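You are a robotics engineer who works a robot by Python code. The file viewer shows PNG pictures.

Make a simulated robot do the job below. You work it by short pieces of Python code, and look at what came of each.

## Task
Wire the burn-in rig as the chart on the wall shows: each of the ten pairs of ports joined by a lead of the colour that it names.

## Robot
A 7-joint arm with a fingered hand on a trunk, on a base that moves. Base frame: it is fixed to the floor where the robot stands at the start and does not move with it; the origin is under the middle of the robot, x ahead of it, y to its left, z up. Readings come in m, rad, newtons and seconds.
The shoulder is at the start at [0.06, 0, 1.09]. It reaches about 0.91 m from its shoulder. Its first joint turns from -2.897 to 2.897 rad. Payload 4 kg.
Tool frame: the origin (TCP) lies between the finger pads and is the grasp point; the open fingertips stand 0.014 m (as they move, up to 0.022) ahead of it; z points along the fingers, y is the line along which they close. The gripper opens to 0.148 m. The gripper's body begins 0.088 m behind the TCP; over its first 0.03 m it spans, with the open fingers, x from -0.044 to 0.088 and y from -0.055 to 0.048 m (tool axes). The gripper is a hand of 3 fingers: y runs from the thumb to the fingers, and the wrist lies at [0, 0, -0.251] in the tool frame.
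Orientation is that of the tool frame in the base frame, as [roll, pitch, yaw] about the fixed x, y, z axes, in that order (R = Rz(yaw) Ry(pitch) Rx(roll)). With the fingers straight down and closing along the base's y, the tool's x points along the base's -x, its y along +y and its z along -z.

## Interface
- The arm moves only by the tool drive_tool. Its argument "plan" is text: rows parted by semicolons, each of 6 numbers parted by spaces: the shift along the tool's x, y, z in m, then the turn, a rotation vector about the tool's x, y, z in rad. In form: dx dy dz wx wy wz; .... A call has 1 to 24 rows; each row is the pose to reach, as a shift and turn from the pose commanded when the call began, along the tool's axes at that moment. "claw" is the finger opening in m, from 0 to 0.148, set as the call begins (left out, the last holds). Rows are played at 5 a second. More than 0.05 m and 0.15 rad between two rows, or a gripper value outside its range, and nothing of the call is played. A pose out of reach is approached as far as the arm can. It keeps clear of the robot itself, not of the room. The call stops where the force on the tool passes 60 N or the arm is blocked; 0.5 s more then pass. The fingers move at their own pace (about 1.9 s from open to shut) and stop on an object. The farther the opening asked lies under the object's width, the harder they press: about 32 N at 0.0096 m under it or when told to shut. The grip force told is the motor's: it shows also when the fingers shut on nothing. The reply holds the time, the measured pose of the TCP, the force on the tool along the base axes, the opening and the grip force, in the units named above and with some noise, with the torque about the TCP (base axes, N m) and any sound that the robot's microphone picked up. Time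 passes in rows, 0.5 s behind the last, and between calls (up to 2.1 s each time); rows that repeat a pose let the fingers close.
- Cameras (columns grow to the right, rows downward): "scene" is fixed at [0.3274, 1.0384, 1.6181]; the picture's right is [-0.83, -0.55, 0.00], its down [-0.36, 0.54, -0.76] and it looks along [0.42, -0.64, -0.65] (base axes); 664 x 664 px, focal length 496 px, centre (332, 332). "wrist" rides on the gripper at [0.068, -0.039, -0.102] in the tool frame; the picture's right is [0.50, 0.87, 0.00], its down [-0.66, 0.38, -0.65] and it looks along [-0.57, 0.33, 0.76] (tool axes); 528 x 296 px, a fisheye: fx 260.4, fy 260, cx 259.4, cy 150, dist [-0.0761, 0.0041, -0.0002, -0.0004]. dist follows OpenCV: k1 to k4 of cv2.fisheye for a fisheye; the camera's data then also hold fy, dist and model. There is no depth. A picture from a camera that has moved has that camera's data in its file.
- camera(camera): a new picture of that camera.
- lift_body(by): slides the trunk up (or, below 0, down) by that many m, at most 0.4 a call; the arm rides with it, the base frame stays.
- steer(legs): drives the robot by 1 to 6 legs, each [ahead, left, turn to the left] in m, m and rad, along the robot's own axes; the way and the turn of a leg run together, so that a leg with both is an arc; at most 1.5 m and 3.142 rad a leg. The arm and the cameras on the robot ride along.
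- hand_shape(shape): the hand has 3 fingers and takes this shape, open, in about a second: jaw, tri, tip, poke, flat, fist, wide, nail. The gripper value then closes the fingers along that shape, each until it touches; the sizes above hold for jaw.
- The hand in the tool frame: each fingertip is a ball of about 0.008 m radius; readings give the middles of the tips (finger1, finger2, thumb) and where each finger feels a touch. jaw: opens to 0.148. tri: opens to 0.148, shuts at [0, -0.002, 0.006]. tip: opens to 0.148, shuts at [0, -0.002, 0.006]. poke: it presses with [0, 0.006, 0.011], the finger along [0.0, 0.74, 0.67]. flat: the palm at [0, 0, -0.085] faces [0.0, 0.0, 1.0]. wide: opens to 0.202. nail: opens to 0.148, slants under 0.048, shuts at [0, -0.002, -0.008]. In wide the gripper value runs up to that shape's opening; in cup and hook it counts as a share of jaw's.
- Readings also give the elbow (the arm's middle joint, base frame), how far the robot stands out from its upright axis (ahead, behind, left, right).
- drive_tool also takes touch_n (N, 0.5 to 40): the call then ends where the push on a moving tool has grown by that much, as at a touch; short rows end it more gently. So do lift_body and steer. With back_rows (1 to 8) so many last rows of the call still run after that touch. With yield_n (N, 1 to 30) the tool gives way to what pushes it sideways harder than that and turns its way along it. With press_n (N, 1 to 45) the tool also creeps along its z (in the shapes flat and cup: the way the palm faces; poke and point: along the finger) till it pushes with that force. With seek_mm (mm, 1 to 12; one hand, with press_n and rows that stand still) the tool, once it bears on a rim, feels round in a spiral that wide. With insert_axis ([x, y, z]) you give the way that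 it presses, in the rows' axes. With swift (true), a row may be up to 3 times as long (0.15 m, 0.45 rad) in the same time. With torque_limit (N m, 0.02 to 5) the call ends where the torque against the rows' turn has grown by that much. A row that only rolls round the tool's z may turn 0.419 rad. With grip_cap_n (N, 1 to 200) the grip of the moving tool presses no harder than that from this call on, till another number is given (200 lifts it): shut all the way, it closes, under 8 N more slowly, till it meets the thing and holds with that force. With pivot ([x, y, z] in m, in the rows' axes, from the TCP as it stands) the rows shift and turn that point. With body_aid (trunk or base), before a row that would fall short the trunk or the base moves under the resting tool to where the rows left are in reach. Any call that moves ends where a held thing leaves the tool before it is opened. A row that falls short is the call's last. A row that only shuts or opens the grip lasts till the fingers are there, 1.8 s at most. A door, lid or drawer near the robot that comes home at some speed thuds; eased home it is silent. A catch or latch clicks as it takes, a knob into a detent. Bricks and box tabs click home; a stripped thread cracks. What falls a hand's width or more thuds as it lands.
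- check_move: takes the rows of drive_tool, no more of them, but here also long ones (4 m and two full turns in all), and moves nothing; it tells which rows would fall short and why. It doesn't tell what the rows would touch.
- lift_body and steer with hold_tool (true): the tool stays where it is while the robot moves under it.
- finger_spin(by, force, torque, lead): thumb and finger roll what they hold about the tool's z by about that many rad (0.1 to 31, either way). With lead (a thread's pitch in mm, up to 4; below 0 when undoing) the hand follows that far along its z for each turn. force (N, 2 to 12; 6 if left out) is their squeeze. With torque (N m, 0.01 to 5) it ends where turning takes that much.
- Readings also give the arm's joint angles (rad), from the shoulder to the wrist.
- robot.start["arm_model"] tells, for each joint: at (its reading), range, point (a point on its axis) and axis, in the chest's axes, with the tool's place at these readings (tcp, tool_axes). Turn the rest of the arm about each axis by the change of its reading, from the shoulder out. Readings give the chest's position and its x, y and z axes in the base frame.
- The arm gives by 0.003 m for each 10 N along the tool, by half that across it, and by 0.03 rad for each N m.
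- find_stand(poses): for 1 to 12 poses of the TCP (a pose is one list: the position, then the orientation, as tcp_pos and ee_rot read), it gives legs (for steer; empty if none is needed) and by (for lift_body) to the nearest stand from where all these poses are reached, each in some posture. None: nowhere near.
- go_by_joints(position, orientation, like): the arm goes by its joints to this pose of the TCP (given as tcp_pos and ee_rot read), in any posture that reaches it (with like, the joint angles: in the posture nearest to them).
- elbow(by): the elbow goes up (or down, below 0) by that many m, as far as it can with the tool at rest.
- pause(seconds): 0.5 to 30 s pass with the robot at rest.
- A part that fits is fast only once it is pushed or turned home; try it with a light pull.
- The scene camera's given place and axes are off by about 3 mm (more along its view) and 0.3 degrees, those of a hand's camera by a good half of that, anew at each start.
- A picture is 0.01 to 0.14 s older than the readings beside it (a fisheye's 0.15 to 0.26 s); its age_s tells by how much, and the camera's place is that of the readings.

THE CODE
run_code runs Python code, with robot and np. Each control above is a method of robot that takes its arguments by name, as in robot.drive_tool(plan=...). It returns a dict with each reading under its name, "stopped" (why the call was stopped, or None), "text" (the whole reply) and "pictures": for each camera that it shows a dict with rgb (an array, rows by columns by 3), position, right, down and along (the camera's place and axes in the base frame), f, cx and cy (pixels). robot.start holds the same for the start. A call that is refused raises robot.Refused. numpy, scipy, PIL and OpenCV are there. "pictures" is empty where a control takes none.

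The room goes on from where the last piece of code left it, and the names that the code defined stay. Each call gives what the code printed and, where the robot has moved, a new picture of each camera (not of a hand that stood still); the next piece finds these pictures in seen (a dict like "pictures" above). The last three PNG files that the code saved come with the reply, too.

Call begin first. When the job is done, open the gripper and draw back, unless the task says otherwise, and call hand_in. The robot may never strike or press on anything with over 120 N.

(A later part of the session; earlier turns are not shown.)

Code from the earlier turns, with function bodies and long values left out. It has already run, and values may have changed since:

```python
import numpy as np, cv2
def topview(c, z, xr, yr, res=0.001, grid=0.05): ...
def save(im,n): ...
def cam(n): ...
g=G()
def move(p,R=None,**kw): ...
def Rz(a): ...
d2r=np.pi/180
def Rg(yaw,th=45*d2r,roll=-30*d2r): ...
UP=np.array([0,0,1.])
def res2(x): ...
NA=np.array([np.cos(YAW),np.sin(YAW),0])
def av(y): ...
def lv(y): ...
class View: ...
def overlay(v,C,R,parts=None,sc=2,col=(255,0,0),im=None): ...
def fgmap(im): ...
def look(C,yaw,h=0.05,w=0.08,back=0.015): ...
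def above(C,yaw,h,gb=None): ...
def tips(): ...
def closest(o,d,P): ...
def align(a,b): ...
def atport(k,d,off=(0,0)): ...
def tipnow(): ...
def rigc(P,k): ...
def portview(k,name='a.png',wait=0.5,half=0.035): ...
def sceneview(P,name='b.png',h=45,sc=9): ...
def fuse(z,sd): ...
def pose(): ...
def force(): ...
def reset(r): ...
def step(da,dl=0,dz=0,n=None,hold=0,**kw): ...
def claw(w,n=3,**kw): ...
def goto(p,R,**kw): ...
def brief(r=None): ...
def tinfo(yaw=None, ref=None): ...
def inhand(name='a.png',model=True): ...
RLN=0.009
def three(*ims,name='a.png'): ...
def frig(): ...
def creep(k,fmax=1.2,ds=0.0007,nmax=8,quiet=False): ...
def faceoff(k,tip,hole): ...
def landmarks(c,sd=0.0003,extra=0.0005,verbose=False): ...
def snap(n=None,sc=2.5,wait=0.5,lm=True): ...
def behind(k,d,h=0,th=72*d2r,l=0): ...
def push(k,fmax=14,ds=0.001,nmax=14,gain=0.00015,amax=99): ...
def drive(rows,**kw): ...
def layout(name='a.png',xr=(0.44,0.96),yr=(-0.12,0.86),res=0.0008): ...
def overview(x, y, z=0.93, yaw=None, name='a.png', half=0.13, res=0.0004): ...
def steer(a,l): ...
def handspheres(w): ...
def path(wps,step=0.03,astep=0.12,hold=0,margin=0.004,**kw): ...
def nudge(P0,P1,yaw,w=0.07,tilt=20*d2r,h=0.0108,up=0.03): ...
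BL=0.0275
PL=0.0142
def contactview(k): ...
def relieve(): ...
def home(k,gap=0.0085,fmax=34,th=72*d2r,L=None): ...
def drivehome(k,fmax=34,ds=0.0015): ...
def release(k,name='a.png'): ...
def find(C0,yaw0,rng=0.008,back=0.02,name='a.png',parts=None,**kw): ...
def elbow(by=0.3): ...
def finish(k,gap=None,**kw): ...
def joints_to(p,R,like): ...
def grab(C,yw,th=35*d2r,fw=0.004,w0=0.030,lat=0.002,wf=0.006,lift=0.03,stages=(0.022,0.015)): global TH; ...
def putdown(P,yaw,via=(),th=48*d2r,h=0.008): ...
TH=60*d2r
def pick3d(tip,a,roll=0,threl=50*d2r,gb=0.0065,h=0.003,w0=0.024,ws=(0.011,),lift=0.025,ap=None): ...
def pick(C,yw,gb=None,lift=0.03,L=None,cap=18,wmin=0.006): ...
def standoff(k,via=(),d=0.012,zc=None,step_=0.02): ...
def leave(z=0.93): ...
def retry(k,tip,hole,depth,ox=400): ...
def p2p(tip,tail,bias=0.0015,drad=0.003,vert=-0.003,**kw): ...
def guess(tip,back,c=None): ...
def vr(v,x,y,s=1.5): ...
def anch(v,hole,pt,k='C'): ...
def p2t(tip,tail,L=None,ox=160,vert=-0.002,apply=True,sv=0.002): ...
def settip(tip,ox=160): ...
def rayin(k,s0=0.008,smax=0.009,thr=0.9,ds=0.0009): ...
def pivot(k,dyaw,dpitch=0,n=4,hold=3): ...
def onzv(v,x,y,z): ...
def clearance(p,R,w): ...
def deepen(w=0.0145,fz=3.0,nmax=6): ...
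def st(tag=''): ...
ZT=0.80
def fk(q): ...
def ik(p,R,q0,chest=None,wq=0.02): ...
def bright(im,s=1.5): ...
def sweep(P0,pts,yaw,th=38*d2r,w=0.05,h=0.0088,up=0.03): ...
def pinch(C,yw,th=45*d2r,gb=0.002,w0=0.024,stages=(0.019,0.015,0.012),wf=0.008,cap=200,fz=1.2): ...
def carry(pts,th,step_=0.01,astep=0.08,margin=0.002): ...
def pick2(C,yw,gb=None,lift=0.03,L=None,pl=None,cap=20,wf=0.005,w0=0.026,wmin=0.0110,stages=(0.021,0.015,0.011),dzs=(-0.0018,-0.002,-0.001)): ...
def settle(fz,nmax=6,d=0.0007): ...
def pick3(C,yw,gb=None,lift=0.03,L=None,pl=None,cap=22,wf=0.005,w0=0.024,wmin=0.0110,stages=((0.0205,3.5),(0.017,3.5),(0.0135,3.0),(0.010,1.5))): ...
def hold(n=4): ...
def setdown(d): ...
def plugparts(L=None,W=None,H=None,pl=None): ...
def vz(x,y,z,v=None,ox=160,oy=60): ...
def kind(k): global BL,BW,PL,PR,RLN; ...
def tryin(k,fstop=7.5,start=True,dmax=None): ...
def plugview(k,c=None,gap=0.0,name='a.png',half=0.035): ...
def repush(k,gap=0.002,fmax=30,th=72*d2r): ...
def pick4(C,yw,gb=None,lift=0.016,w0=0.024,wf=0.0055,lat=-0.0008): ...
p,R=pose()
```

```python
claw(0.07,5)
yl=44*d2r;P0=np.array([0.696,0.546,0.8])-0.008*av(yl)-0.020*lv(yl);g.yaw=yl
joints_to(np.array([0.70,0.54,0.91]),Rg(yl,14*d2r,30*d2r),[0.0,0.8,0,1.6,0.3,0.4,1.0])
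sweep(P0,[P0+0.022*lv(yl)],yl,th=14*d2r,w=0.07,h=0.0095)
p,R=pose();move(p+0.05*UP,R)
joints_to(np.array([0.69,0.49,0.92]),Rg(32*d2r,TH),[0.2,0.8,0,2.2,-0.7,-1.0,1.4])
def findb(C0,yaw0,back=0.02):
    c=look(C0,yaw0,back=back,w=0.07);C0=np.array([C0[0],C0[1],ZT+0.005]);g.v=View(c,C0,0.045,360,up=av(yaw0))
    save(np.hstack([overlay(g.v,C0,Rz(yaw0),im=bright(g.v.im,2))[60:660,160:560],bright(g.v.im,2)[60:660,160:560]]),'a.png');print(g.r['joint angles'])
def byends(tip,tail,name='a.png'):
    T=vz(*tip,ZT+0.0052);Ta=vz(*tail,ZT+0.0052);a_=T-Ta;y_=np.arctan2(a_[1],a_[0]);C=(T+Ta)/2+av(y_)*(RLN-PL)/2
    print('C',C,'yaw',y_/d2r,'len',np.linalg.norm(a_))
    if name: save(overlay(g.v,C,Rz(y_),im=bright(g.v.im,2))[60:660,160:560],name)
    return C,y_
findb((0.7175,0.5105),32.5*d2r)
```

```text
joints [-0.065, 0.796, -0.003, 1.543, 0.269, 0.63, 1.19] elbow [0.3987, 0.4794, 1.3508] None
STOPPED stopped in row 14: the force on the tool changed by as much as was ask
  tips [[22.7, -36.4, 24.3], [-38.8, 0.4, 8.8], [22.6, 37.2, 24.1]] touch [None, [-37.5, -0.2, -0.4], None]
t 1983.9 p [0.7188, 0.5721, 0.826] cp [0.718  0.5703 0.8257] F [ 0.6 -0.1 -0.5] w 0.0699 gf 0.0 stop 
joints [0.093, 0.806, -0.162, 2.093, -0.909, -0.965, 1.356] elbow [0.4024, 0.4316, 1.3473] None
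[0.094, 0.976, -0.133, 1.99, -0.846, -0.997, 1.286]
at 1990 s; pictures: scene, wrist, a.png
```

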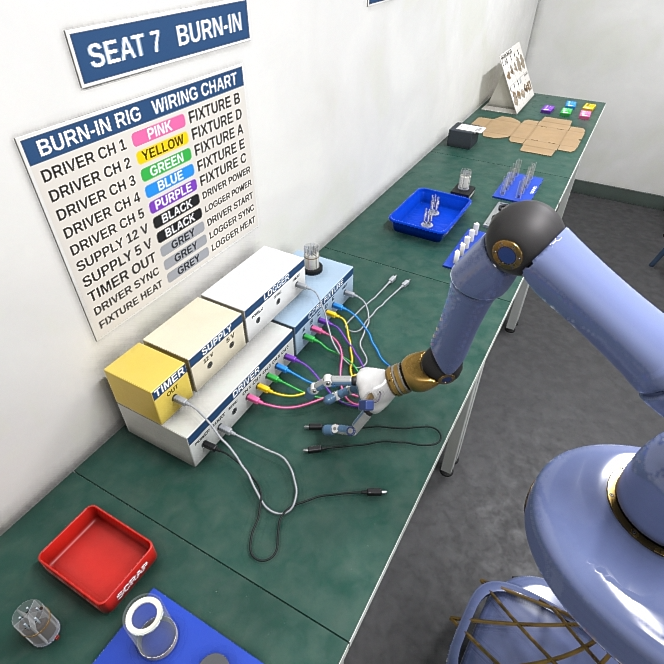

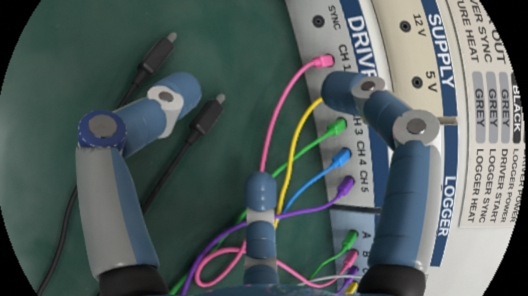

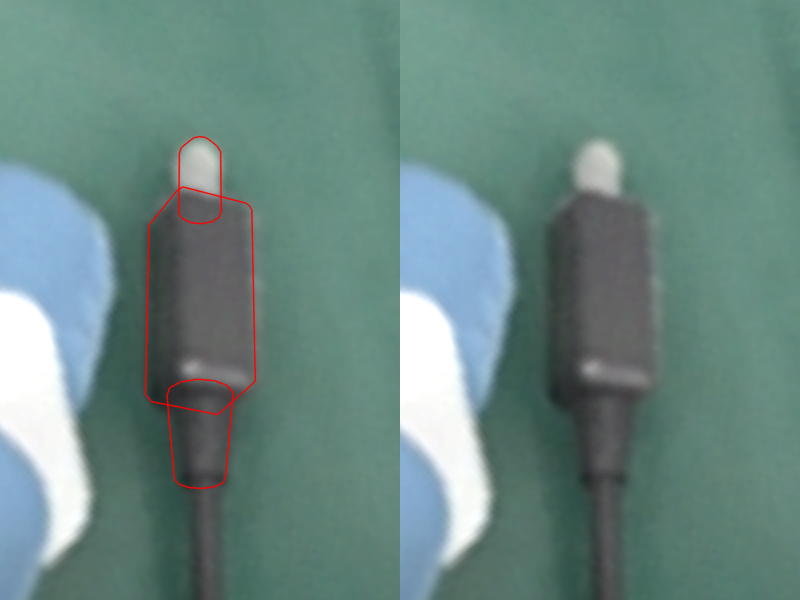

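```python
C,yw=byends((199,138),(205,479),name=None)
ok=pick4(C,yw,gb=0.0058);o,im=inhand()
```

```text
C [0.7178 0.5104 0.8052] yaw 33.42315482956251 len 0.04856917819950441
STOPPED stopped in row 8: the force on the tool changed by as much as was aske
z0 3.5 True  tips [[14.5, -0.7, 34.6], [0.3, -17.1, 8.9], [0.5, 16.4, 9.0]] touch [None, None, [5.8, 15.8, -0.5]]
0.0205 h 1.8 F [-0.1  0.1  1. ] w 0.0176 gf 1.0  tips [[11.2, 0.3, 28.4], [0.3, -12.3, 8.9], [-0.1, 13.9, 8.8]] touch [None, [0.6, -5.7, 10.6], [-0.8, 6.7, 8.6]]
0.0175 h 0.1 F [-0.4  1.4  3.7] w 0.0169 gf 0.0  tips [[11.2, 0.4, 26.8], [0.4, -12.7, 9.1], [0.5, 12.8, 8.0]] touch [None, [-14.9, -27.8, -1.0], [5.7, 10.8, 0.2]]
0.0145 h -0.6 F [-0.6  0.5  4.2] w 0.0143 gf 0.1  tips [[12.9, -1.0, 25.8], [1.0, -14.3, 7.0], [1.0, 13.1, 7.2]] touch [None, [-14.8, -28.5, -2.7], [6.6, 10.7, -1.2]]
0.0115 h -1.3 F [0.  0.8 4.8] w 0.0141 gf 8.0  tips [[6.9, 0.6, 21.6], [2.7, -12.9, 8.9], [0.9, 11.2, 7.7]] touch [None, [1.7, -6.0, 7.9], [3.4, 6.9, 4.5]]
0.0085 h -1.3 F [ 0.8 -0.   3.6] w 0.0125 gf 14.8  tips [[1.8, 0.5, 18.3], [2.7, -12.6, 9.0], [1.3, 10.9, 7.4]] touch [[6.7, -2.2, 11.3], [2.3, -6.4, 8.6], [2.4, 5.6, 8.1]]
0.0055 h -2.0 F [ 0.6 -0.4  6.8] w 0.0131 gf 24.6  tips [[1.7, -0.6, 17.5], [2.7, -12.6, 8.3], [0.3, 10.6, 7.6]] touch [[6.1, -0.3, 10.6], [1.6, -5.8, 7.7], [2.1, 5.2, 7.4]]
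hold w 0.0128 gf 17.3 [[3.2, 1.9, -5.7], [1.5, -6.0, -7.6], [1.3, 6.3, -7.4]]
  tips [[0.2, -1.1, 32.8], [1.4, -10.9, 22.1], [1.1, 11.2, 22.3]] touch [[3.2, 2.2, 25.0], [1.7, -6.3, 23.3], [0.8, 5.4, 23.3]]
at 2019 s; pictures: scene, wrist, a.png
```

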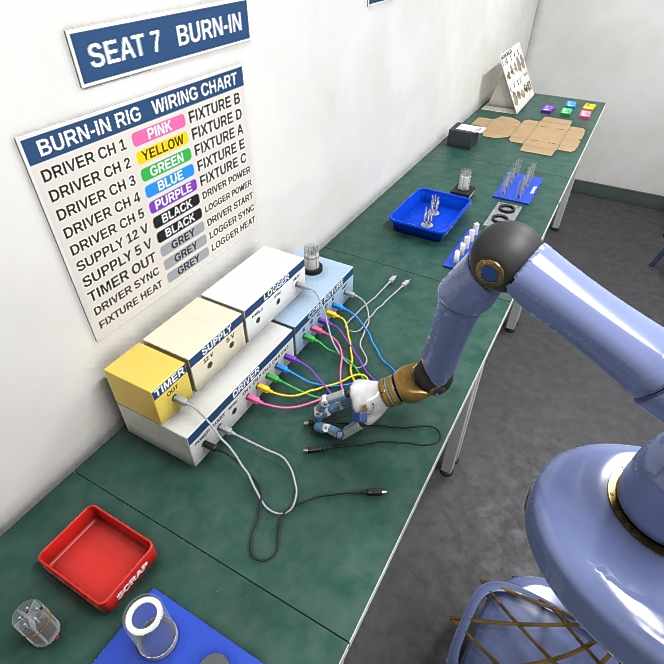

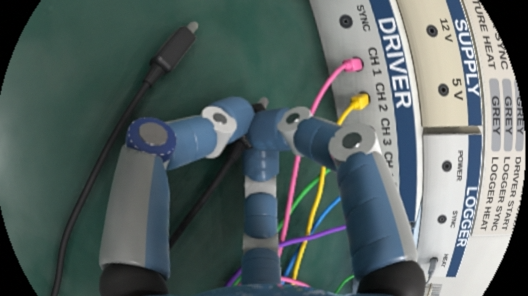

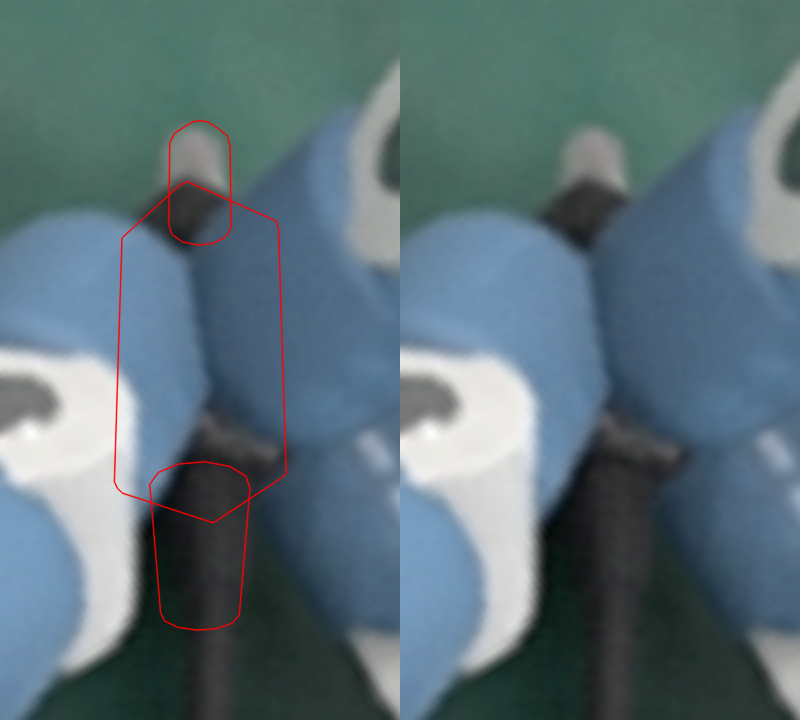

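```python
def inhand(name='a.png',model=True):
    c=snap(None);p,R=pose();t=p+R@g.tip;a=R@g.ax
    v=View(c,t-0.025*a,0.03,360,up=a);g.v=v;g.vp=(p,R)
    Rp=np.c_[a,np.cross(UP,a)/np.linalg.norm(np.cross(UP,a)),np.cross(a,np.cross(UP,a))/np.linalg.norm(np.cross(UP,a))]
    im=cv2.resize(np.clip((v.im/200.)**(0.85 if PL>0.013 else 0.6)*255,0,255).astype(np.uint8),None,fx=2,fy=2,interpolation=cv2.INTER_CUBIC)
    o=overlay(v,t-a*(BL/2+PL),Rp,im=im.copy())
    if name: save(np.hstack([o[:,160:560],im[:,160:560]]),name)
    return o,im
carry([(0.735,0.50,0.06,28),(0.78,0.46,0.11,15),(0.83,0.425,0.14,6),(0.885,0.41,0.148,4)],TH,step_=0.009)
sceneview(np.array([0.72,0.50,0.83]),h=90,sc=4)
standoff('LPOWER',zc=0.95,step_=0.008);hold(2)
```

```text
t 2025.4 p [0.8825, 0.4105, 0.9581] cp [0.8833 0.4101 0.9571] F [ 0.1 -0.7 -0.3] w 0.0127 gf 16.9 stop 
  tips [[-0.0, 1.0, 158.7], [1.5, -9.6, 149.2], [1.1, 11.2, 149.2]] touch [[2.5, 0.1, 152.4], [1.2, -6.0, 149.2], [1.8, 5.3, 149.1]]
[0.075, 0.97, -0.087, 1.461, -0.562, -0.391, 1.538]
t 2028.6 p [0.8947, 0.4085, 0.9354] cp [0.894  0.4091 0.935 ] F [ 0.39  0.33 -0.21] w 0.0127 gf 17.6 stop 
  tips [[-0.0, 1.0, 136.6], [1.5, -9.7, 127.1], [1.2, 11.2, 127.1]] touch [[3.1, -0.5, 129.9], [1.0, -5.8, 127.4], [1.3, 5.8, 127.5]]
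tip [-12.826    0.3743  -1.4007] joints [0.075, 1.049, -0.091, 1.389, -0.532, -0.407, 1.515] elbow [0.4441, 0.437, 1.2859]
hold w 0.0127 gf 17.1 [[3.0, -0.5, -5.4], [1.2, -5.9, -7.6], [1.3, 5.6, -7.3]]
at 2030 s; pictures: scene, wrist, b.png, a.png
```

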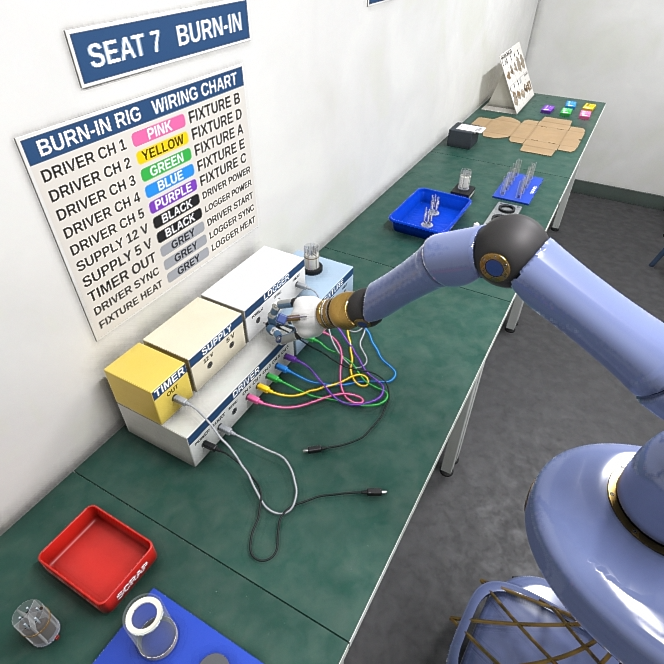

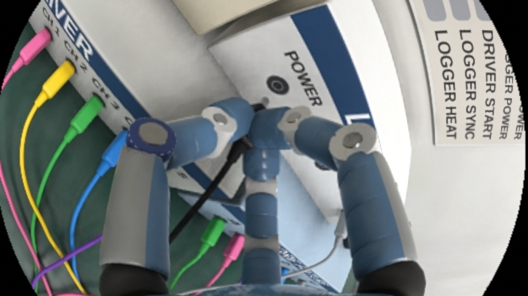

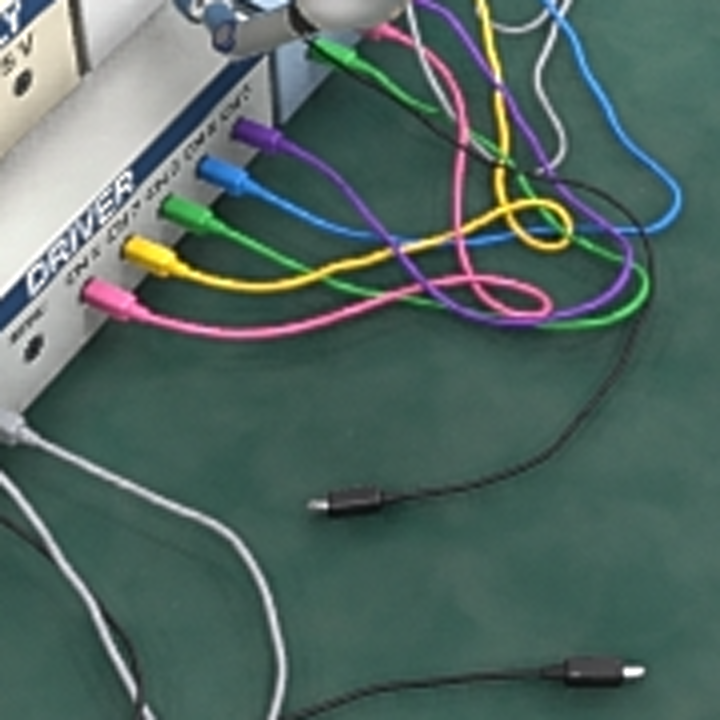

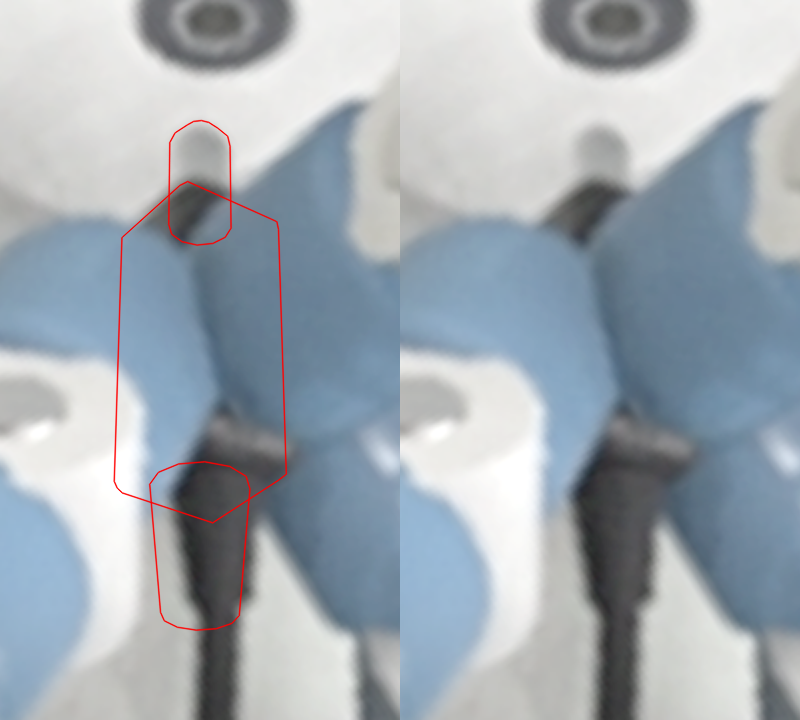

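```python
def drivehome(k,fmax=34,ds=0.0015):
    a0=g.cp@NA;snapd=False;fa=20 if PL>0.013 else 25
    for i in range(22):
        f=frig();lat=np.clip(f[1:]*0.00012,-0.0004,0.0004)*(np.abs(f[1:])>1.2)
        r=step(ds,lat[0],lat[1],n=1,hold=2);f=frig();a=(g.cp@NA-a0)*1000;h=r.get('heard')
        print('%.1f'%(a+f[0]*0.36),f.round(0),h or '',end='; ')
        if h and 'snap' in str(h): snapd=True
        if r['stopped'] or -f[0]>fmax or (snapd and -f[0]>fa) or a+f[0]*0.36>15: break
    print('\nSNAP' if snapd else '\nNO SNAP',r['stopped']);return snapd
def finishb(k,start=True):
    st_,depth=tryin(k,fstop=7.5,dmax=7.5,start=start);print(st_,depth)
    if st_!='in' or depth<5.5: contactview(k);return False
    if not home(k,gap=max(0.0055,0.0125-depth/1000)): return False
    release(k);leave(z=1.0);return True
p2p((202,129),(220,595),vert=-0.0025,drad=0.002)
print(finishb('LPOWER'))
```

```text
res [ 0.41 -0.6  -0.23 -0.82] tip moved [ 1. -1. -1.] pitch -3.6 yaw -0.6
-1.8 [ 0.1 -0.1 -0.1] ; -0.8 [-0.  -0.  -0.3] ; 0.4 [-0.3  0.  -0. ] ; 1.4 [-1.  -1.3 -0.6] ; 2.3 [-1.  -0.5 -0.2] ; 2.9 [-2.1 -0.8 -0.7] ; 3.9 [-2.3 -0.3  1. ] ; 4.9 [-2.1  0.1  1.4] ; 5.3 [-3.8  0.2  1. ] ; 5.7 [-5.2 -0.2  0.9] ; 6.1 [-6.8 -0.6  1.3] ; 6.3 [-9.1 -1.1  2.1] ; 
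tip [ 9.656  -0.9148  0.6503]
in 6.306443395798712
F [-0.8 -0.   0.3] w 0.0047  tips [[7.7, -0.0, 135.5], [4.6, -8.7, 119.8], [4.8, 7.8, 120.0]] touch [[8.9, -0.2, 128.8], [6.5, -3.8, 120.6], [5.3, 3.5, 121.3]]
-0.2 [-5. -1.  2.] ; 0.2 [-8. -1.  3.] ; 1.0 [-10.  -1.   2.] ; 1.4 [-13.  -1.   2.] ; 2.5 [-14.  -1.   1.] ; 5.3 [-10.  -2.   2.] snap; 5.1 [-15.  -1.   2.] ; 5.7 [-17.  -1.   3.] ; 6.3 [-20.  -1.   2.] ; 5.8 [-26.  -0.   3.] ; 
SNAP None
j [-0.038, 0.778, -0.258, 1.777, -0.513, -0.583, 1.552]
True
at 2075 s; pictures: scene, wrist, a.png
```

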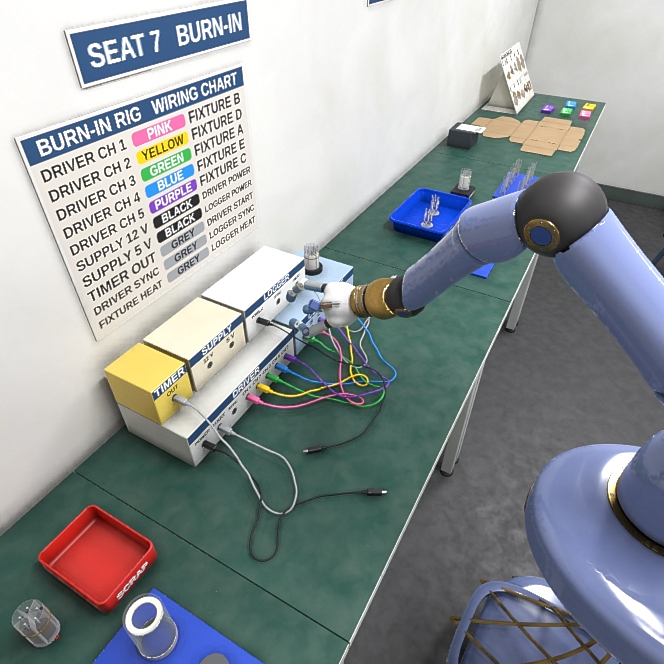

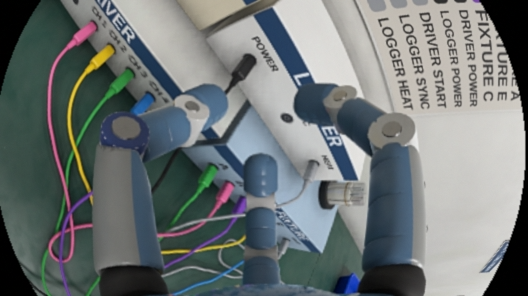

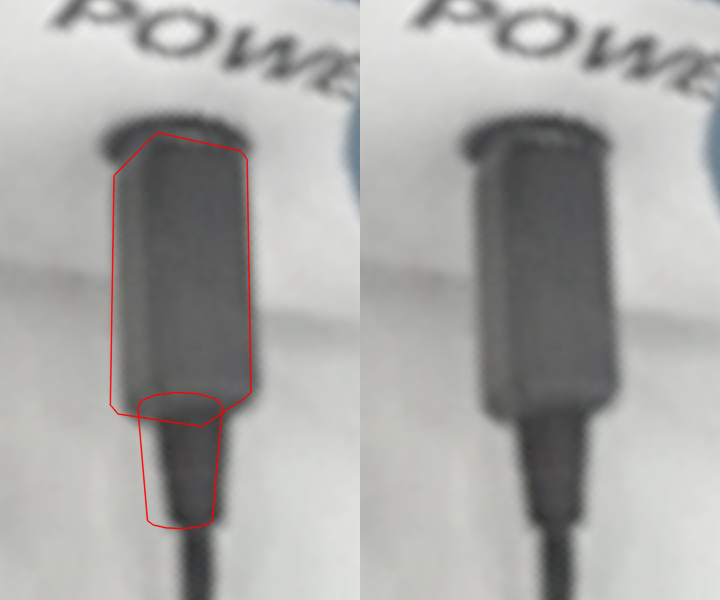

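```python
p,R=pose();move([0.74,0.45,1.0],R)
S=cam('scene');save(topview(S,0.805,(0.60,0.78),(0.46,0.66),0.0004),'b.png')
C0,y0=guess((303.5,451.2),(325,448.7),c=S)
joints_to(np.array([0.67,0.53,0.92]),Rg(y0,TH),[0.2,0.8,0,2.2,-0.9,-1.0,1.4])
findb(C0,y0)
```

```text
guess [0.6827 0.5586 0.806 ] 43.36603081129761
joints [0.077, 0.819, -0.164, 2.072, -1.094, -1.014, 1.379] elbow [0.4, 0.4386, 1.3465] None
[0.066, 0.963, -0.129, 2.035, -0.984, -1.045, 1.251]
at 2080 s; pictures: scene, wrist, b.png, a.png
```

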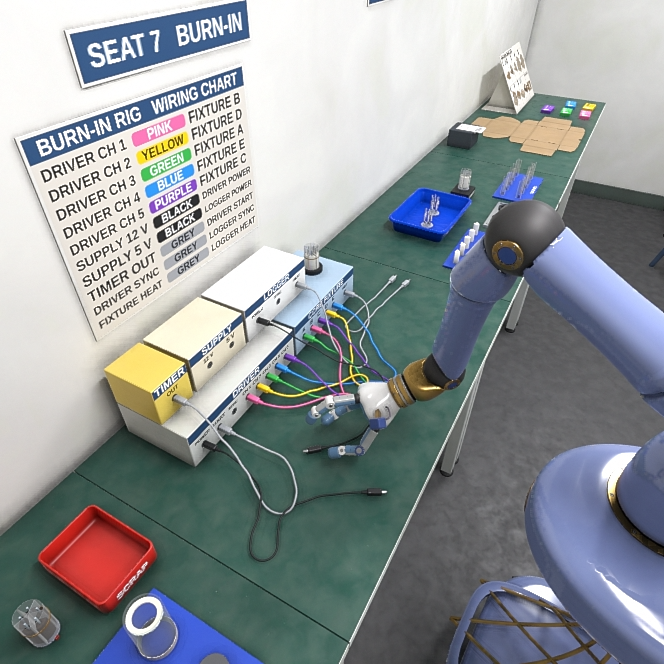

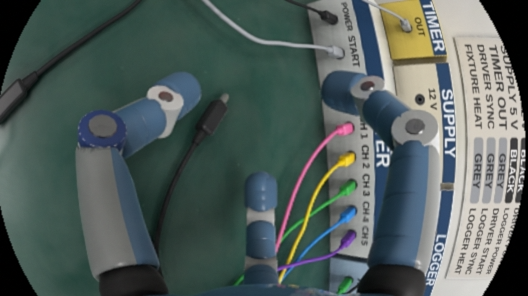

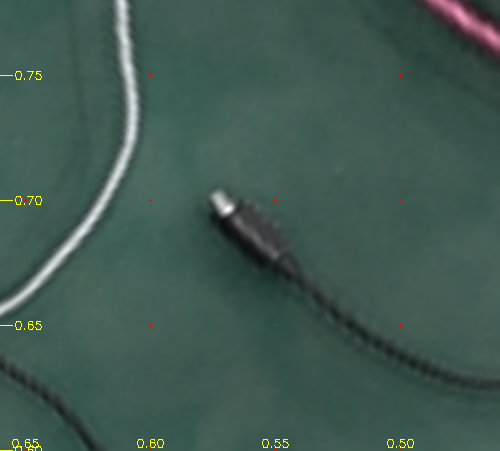

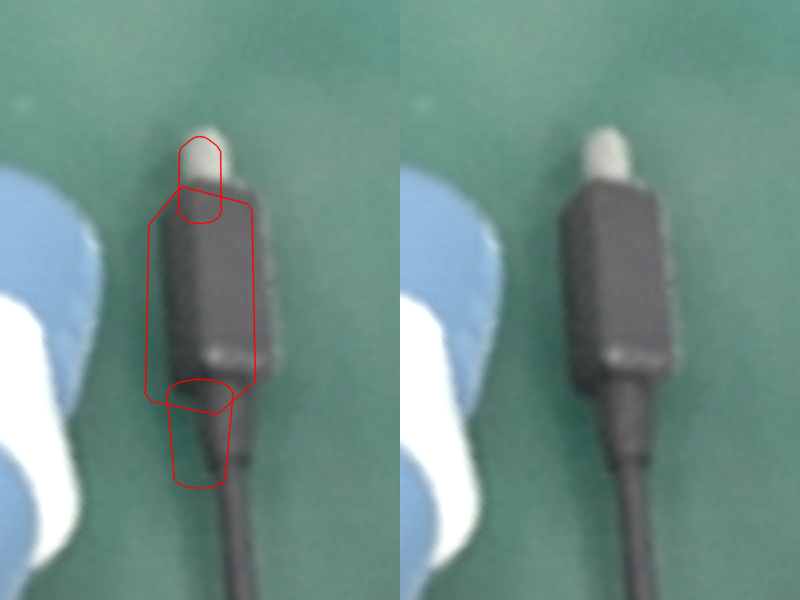

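```python
C,yw=byends((206,126),(231,462),name=None)
if pick4(C,yw,gb=0.0058):
    carry([(0.705,0.555,0.06,36),(0.765,0.53,0.11,18),(0.825,0.51,0.14,6),(0.878,0.505,0.148,4)],TH,step_=0.009)
    standoff('V5',zc=0.95,step_=0.008);hold(2)
```

```text
C [0.6864 0.5587 0.8052] yaw 47.1499729822102 len 0.048176657374307305
STOPPED stopped in row 10: the force on the tool changed by as much as was ask
z0 3.0 True  tips [[15.3, 0.2, 33.9], [0.5, -17.2, 8.9], [0.8, 16.9, 8.7]] touch [None, None, [6.4, 15.2, -1.2]]
0.0205 h 1.6 F [-0.3  0.   1.4] w 0.0174 gf 0.4  tips [[11.9, 0.4, 28.7], [0.4, -12.3, 9.1], [0.8, 13.5, 8.5]] touch [None, [0.7, -4.8, 8.8], [3.6, 9.4, 3.9]]
0.0175 h -0.1 F [-0.9  0.2  2.8] w 0.0173 gf 0.1  tips [[13.5, -0.1, 26.6], [0.5, -14.3, 8.0], [0.3, 13.1, 6.8]] touch [None, [-14.0, -27.8, -0.9], [5.2, 10.3, 0.2]]
0.0145 h -1.5 F [-0.2 -0.2  2.1] w 0.0151 gf 3.2  tips [[9.3, 0.1, 23.0], [1.1, -14.4, 7.1], [1.5, 10.8, 7.3]] touch [None, [0.5, -6.9, 7.2], [3.5, 7.2, 4.4]]
0.0115 h -2.9 F [-0.6  0.5  4. ] w 0.0132 gf 6.5  tips [[2.9, -0.8, 17.8], [1.9, -13.2, 7.4], [1.4, 10.0, 5.2]] touch [None, [2.1, -7.7, 6.5], [3.2, 6.6, 4.1]]
0.0085 h -4.3 F [ 0.2 -0.3  6.4] w 0.013 gf 15.4  tips [[3.0, -0.6, 15.0], [1.2, -12.3, 6.3], [1.4, 9.9, 3.7]] touch [[7.8, -2.7, 8.1], [1.3, -8.0, 6.4], [1.9, 4.9, 5.5]]
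0.0055 h -4.3 F [0.5 0.2 6.6] w 0.0133 gf 26.7  tips [[1.6, -0.2, 15.0], [1.3, -12.3, 6.3], [0.9, 9.8, 5.1]] touch [[8.0, -1.2, 8.4], [1.4, -7.0, 6.8], [1.8, 4.7, 5.6]]
hold w 0.0128 gf 17.3 [[4.0, 0.4, -5.6], [0.4, -6.3, -7.5], [1.4, 6.3, -7.4]]
  tips [[0.4, 0.3, 29.5], [0.9, -10.1, 21.5], [1.1, 11.1, 20.3]] touch [[3.9, -0.2, 22.5], [0.8, -6.3, 21.6], [0.8, 5.7, 21.6]]
t 2116.2 p [0.8785, 0.5048, 0.9558] cp [0.8772 0.5049 0.9563] F [ 0.1 -0.1 -0.2] w 0.0138 gf 19.2 stop 
  tips [[2.0, -0.2, 159.0], [1.2, -11.2, 150.2], [0.7, 10.1, 148.8]] touch [[3.2, -1.3, 152.0], [1.0, -6.8, 150.0], [1.0, 5.3, 148.8]]
[-0.129, 0.953, -0.126, 1.506, -0.164, -0.37, 1.285]
t 2119.3 p [0.8873, 0.5044, 0.9364] cp [0.8875 0.5044 0.9363] F [ 0.23 -0.11  0.13] w 0.0133 gf 17.6 stop 
  tips [[1.7, -0.1, 138.9], [1.2, -11.2, 130.2], [0.8, 10.1, 128.8]] touch [[3.0, -1.4, 131.9], [0.5, -7.1, 129.6], [1.4, 5.0, 129.6]]
tip [-12.4272   0.5475  -0.0257] joints [-0.131, 1.023, -0.138, 1.445, -0.187, -0.386, 1.318] elbow [0.4393, 0.5025, 1.2893]
hold w 0.0132 gf 18.1 [[3.1, -2.0, -4.6], [0.5, -6.6, -7.3], [0.2, 5.4, -6.4]]
at 2120 s; pictures: scene, wrist, a.png
```

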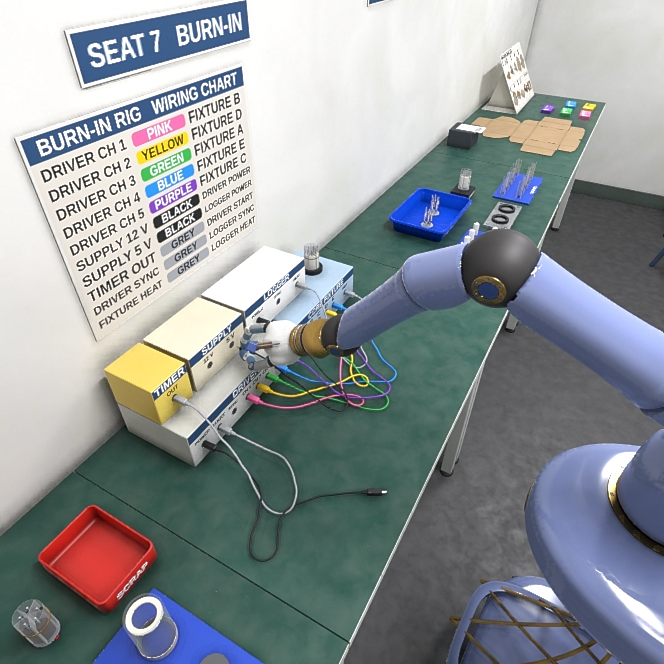

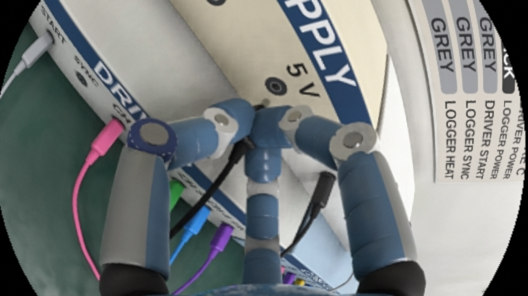

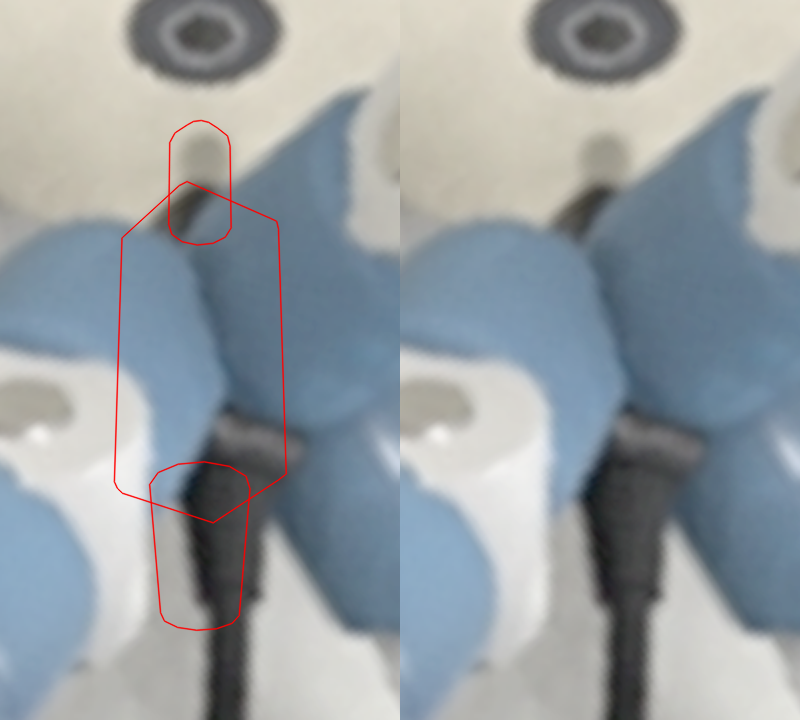

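```python
p2p((206,136),(230,595),vert=-0.0025,drad=0.002)
ok=finishb('V5');print(ok)
if ok:
    p,R=pose();move([0.62,0.66,1.05],R)
    layout('b.png',xr=(0.44,1.0),yr=(-0.40,0.86),res=0.001)
```

```text
res [ 0.41 -0.7  -0.13 -0.82] tip moved [ 0.9 -1.8 -1.6] pitch -4.8 yaw -0.9
-2.1 [-0.2 -0.1 -0.4] ; -0.8 [-0.1  0.4 -0.1] ; 0.3 [ 0.1  0.1 -0.3] ; 1.2 [-0.2  0.1 -0.2] ; 2.1 [-0.8 -0.8  0.4] ; 2.6 [-1.8 -0.6  0.7] ; 3.2 [-2.9 -0.3  1.1] ; 4.4 [-2.5 -0.8  1.1] ; 5.0 [-3.6 -0.3  0.8] ; 5.6 [-4.7 -0.2  0.7] ; 5.9 [-6.3 -0.8  0.3] ; 6.9 [-6.2 -0.6  0.5] ; 7.1 [-8.5  0.1  1.2] ; 
tip [10.2627 -1.7191  0.6065]
in 7.135325355790531
F [ 0.  -0.2  0.5] w 0.0053  tips [[9.2, -0.2, 133.9], [4.2, -8.4, 119.4], [4.6, 8.3, 119.4]] touch [[9.1, 0.3, 128.5], [7.0, -4.8, 120.3], [4.6, 2.2, 120.5]]
0.9 [-2. -2.  1.] ; 1.0 [-6. -1.  1.] ; 1.8 [-8. -2.  2.] ; 2.3 [-10.  -1.   2.] ; 2.7 [-13.  -1.   2.] ; 3.3 [-16.  -1.   2.] ; 3.9 [-18.  -1.   2.] ; 4.7 [-20.  -1.   2.] ; 4.8 [-24.  -0.   2.] ; 5.3 [-27.  -0.   1.] ; 6.4 [-28.  -1.   1.] ; 8.9 [-25.  -0.   2.] snap; 
SNAP None
j [-0.211, 0.752, -0.215, 1.827, -0.171, -0.532, 1.316]
True
at 2171 s; pictures: scene, wrist, a.png, b.png
```

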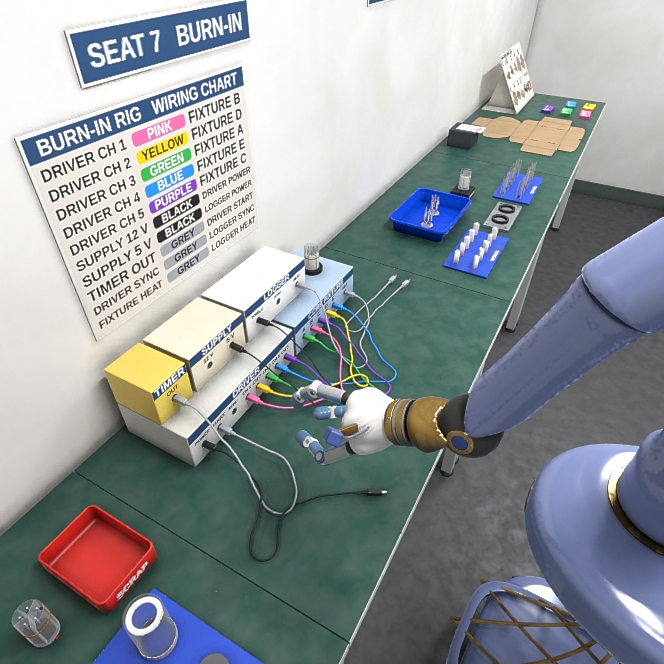

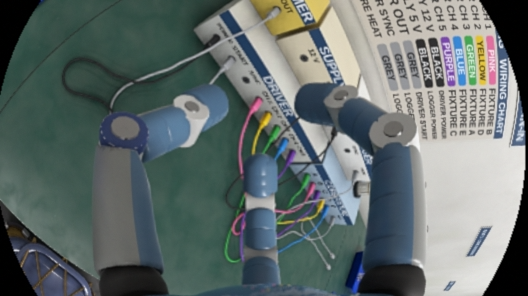

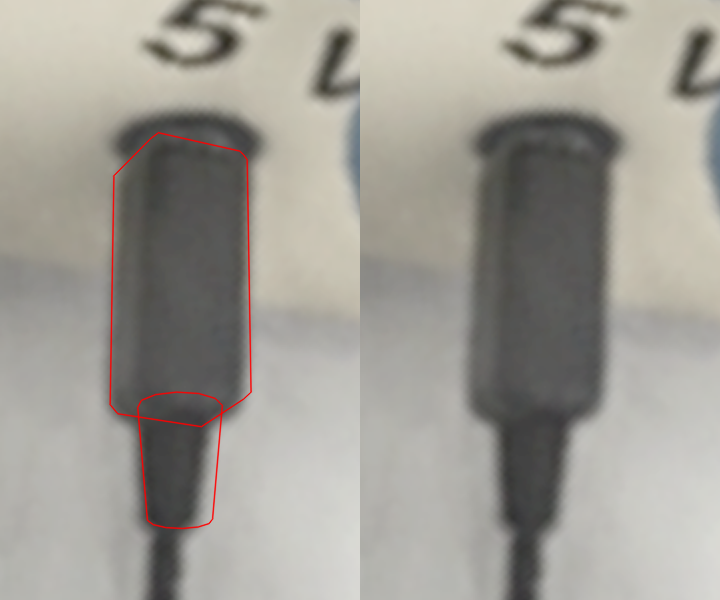

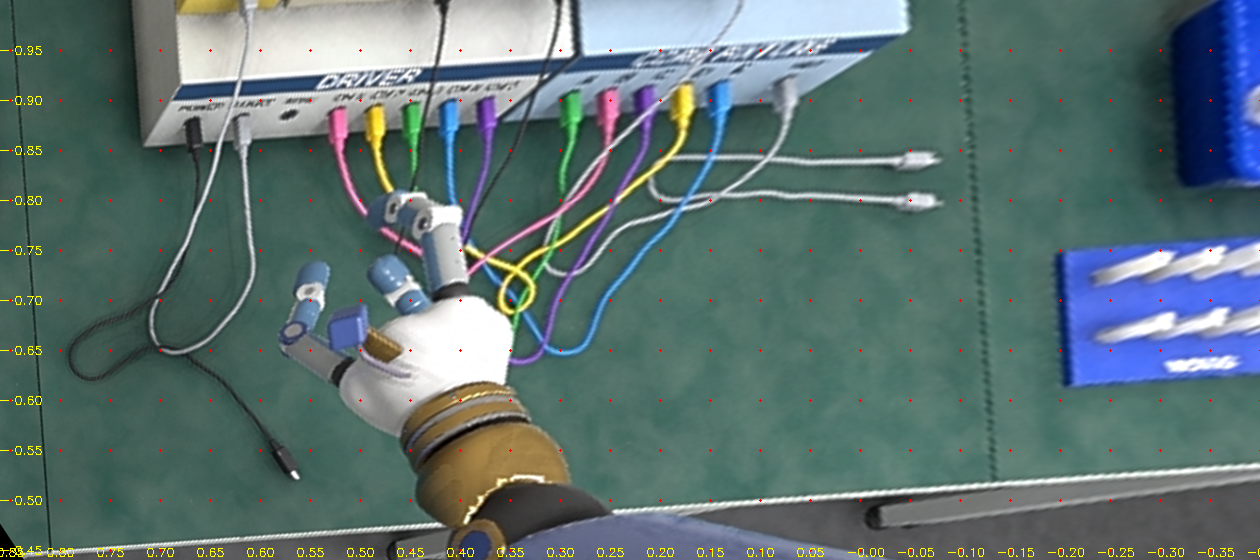

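```python
kind('grey')
p,R=pose();move([0.62,0.45,1.08],R)
r=robot.lift_body(by=-0.10);reset(r)
steer(0.0,-0.36);steer(0.08,0)
print(g.r['stands out'],g.r['chest position'])
Cg=np.array([0.84,-0.058,0.806]);yg=-90*d2r
for P in [Cg+0.01*UP,Cg+[0,0.02,0.12],[0.56,-0.17,0.85]]:
    q,e=ik(P,Rg(yg,TH),[0,1.0,0,1.0,1.6,-1.4,0.3]);print(q.round(2),round(e,4))
```

```text
base [0.0764, 0.1007, 0.008] None
base [0.1569, 0.1036, 0.009] None
[0.574, 0.307, 0.342, 0.309] [0.1555, 0.1016, 1.0444]
[ 0.    1.35  0.22  0.81  1.86 -1.44  0.06] 0.0004
[-0.02  1.14  0.24  0.87  1.9  -1.54 -0.05] 0.0003
[ 0.2   0.68  0.03  2.23  1.54 -1.05  0.79] 0.0005
at 2178 s; pictures: scene, wrist
```

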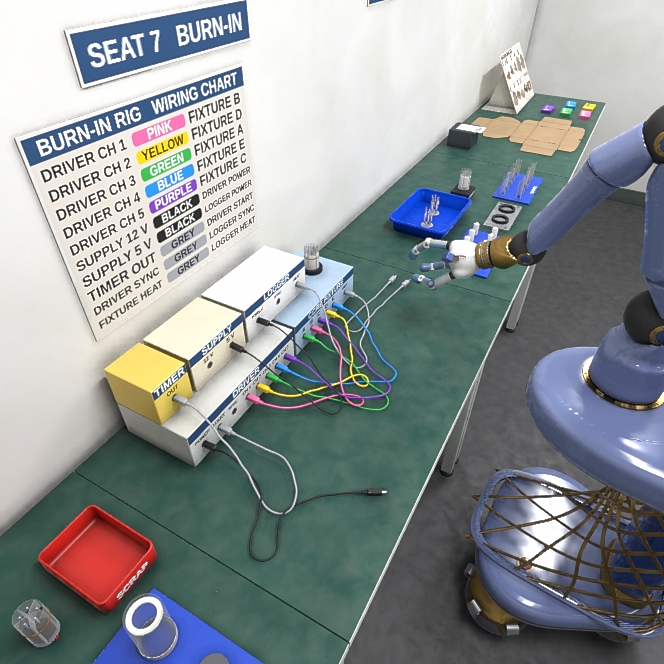

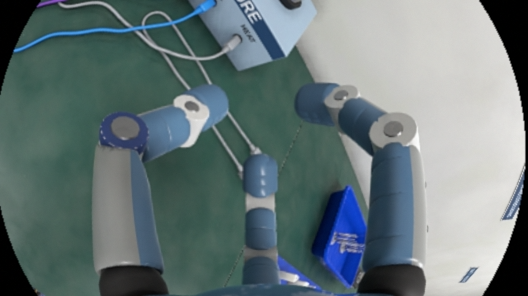

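```python
pg,Rg_=above(Cg,yg,0);print({k:round(float(v),3) for k,v in clearance(pg,Rg_,0.024).items()})
joints_to(np.array([0.80,-0.04,0.93]),Rg(yg,TH),[0,1.0,0.1,1.0,1.8,-1.5,0.1])
C,yw=find(Cg,yg)
```

```text
{'bench': -0.004, 'low': 0.015, 'up': 0.064, 'valve': 0.065, 'wall': 0.179, 'scrap': 0.626}
joints [-0.031, 0.979, 0.159, 1.183, 1.965, -1.452, 0.08] elbow [0.5146, 0.1206, 1.2037] None
plug [ 0.84   -0.0573  0.8058] yaw -86.8 shift mm [0.0171 0.7209] score 0.85
joints [-0.054, 1.241, 0.159, 0.846, 1.948, -1.478, 0.012] elbow [0.5478, 0.129, 1.117]
at 2184 s; pictures: scene, wrist, a.png
```

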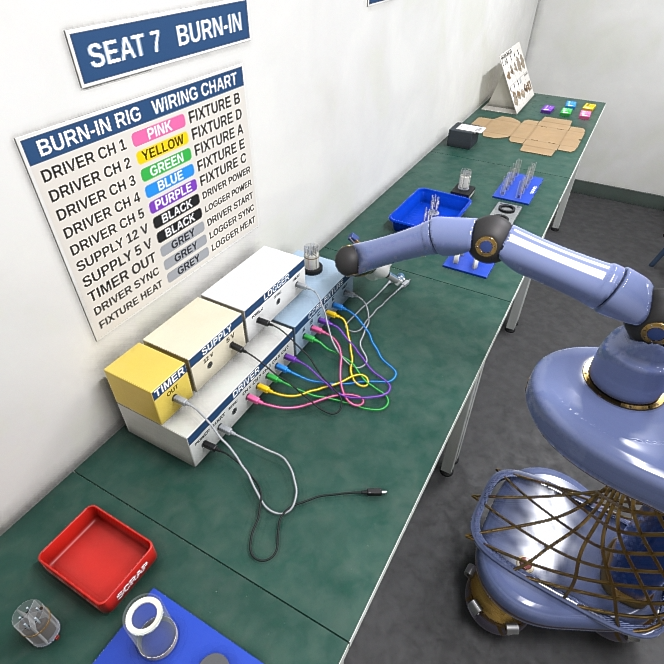

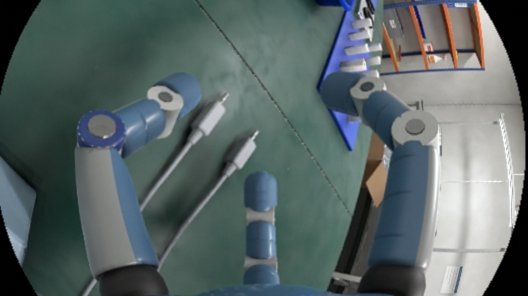

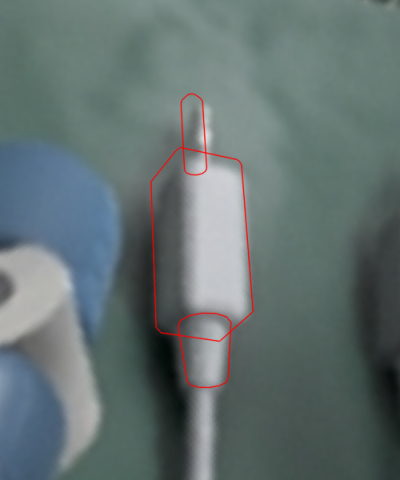

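```python
T=vz(202.5,122,ZT+0.00575);Ta=vz(203.5,481,ZT+0.00575);a_=T-Ta;yw=np.arctan2(a_[1],a_[0]);C=(T+Ta)/2+av(yw)*(RLN-PL)/2;print(C,yw/d2r,np.linalg.norm(a_))
ok=pick4(C,yw,w0=0.0235);o,im=inhand()
```

```text
[ 0.8395 -0.057   0.8058] -89.92121264124519 0.05200166015182261
STOPPED stopped in row 8: the force on the tool changed by as much as was aske
z0 3.2 True  tips [[14.6, 0.3, 33.8], [0.3, -17.5, 8.4], [0.4, 16.3, 8.6]] touch [None, [-16.4, -30.9, -0.9], [5.8, 14.9, -0.4]]
0.0205 h 1.1 F [-0.2  0.   2. ] w 0.0189 gf 1.0  tips [[12.6, 0.1, 29.2], [-0.1, -14.7, 9.3], [-0.0, 13.4, 8.4]] touch [None, [-15.1, -28.2, -0.6], [6.0, 11.2, 0.1]]
0.0175 h -0.0 F [0.3 0.2 3.2] w 0.0155 gf 0.8  tips [[11.0, 0.1, 26.0], [1.4, -14.6, 9.1], [1.8, 10.8, 8.5]] touch [None, [1.8, -6.9, 9.2], [4.2, 8.3, 3.7]]
0.0145 h -1.4 F [0.2 0.9 4.9] w 0.0149 gf 0.1  tips [[12.9, 0.1, 25.4], [2.1, -14.8, 9.6], [1.8, 10.8, 7.1]] touch [None, [-13.5, -29.7, -0.1], [5.8, 8.4, 1.0]]
0.0115 h -1.4 F [0.8 0.3 3.9] w 0.0127 gf 5.5  tips [[6.5, 0.4, 20.4], [2.6, -13.8, 8.9], [1.0, 9.8, 7.5]] touch [None, [1.8, -7.5, 8.6], [3.3, 6.5, 5.1]]
0.0085 h -2.8 F [ 0.5 -0.3  5.5] w 0.0116 gf 12.0  tips [[3.3, 0.1, 17.2], [2.7, -13.0, 9.1], [0.8, 9.5, 7.3]] touch [[8.4, -1.6, 11.0], [2.6, -7.5, 8.4], [1.4, 5.0, 6.5]]
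0.0055 h -2.8 F [ 0.2 -0.8  5.5] w 0.0117 gf 22.3  tips [[3.3, 0.1, 17.2], [2.4, -12.5, 8.6], [1.7, 8.4, 6.9]] touch [[9.3, -1.1, 11.2], [3.1, -7.7, 7.4], [1.5, 4.6, 8.1]]
hold w 0.0118 gf 14.8 [[5.0, -1.4, -4.5], [2.5, -7.0, -5.9], [1.5, 5.0, -6.6]]
  tips [[2.7, -0.1, 31.7], [2.4, -12.3, 24.2], [0.6, 9.4, 22.6]] touch [[4.5, -0.1, 24.6], [2.3, -7.4, 23.0], [1.2, 4.8, 23.5]]
at 2215 s; pictures: scene, wrist, a.png
```

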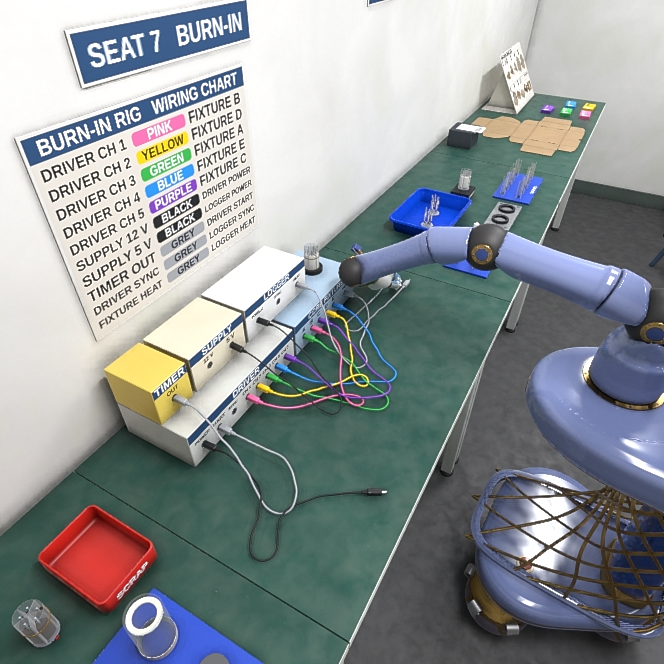

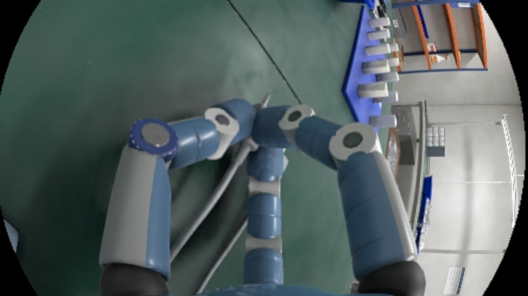

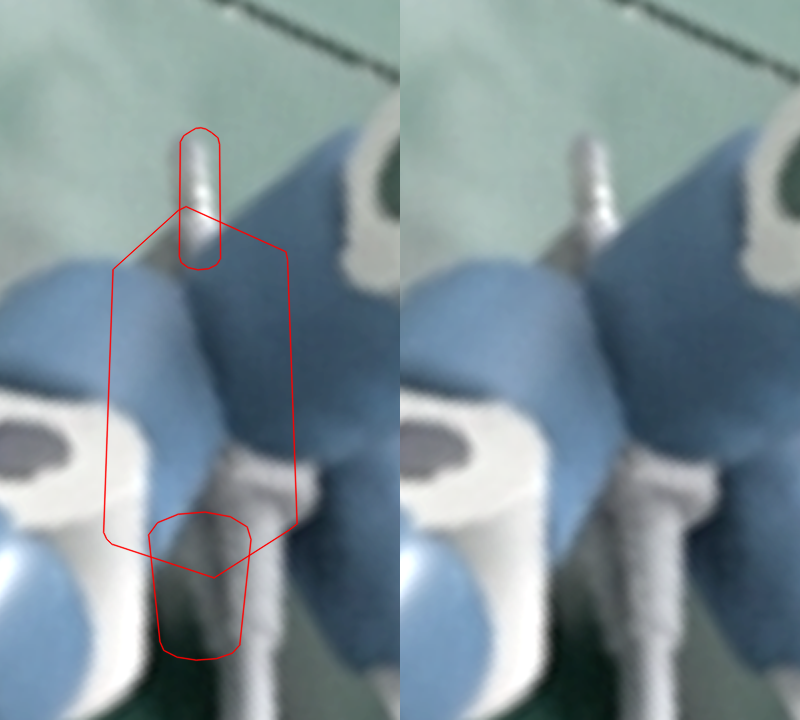

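```python
carry([(0.83,-0.11,0.04,-92),(0.76,-0.135,0.045,-102),(0.65,-0.14,0.045,-115),(0.567,-0.168,0.045,-122)],TH,step_=0.010)
hold(2);S=sceneview(np.array([0.76,0.03,0.82]),h=60,sc=7);c=snap()
```

```text
t 2223.0 p [0.5697, -0.1681, 0.8526] cp [ 0.5685 -0.1673  0.8532] F [-0.3 -0.3 -0.8] w 0.0122 gf 15.9 stop 
  tips [[2.7, 0.7, 55.5], [2.4, -12.3, 47.8], [0.5, 9.4, 46.2]] touch [[3.9, -1.6, 49.1], [2.2, -6.7, 47.0], [1.4, 4.0, 47.2]]
[0.262, 0.859, 0.091, 1.747, 2.098, -1.346, 0.56]
hold w 0.0121 gf 15.1 [[3.4, -0.9, -3.8], [2.3, -6.8, -5.5], [0.8, 3.8, -6.1]]
at 2225 s; pictures: scene, wrist, b.png
```

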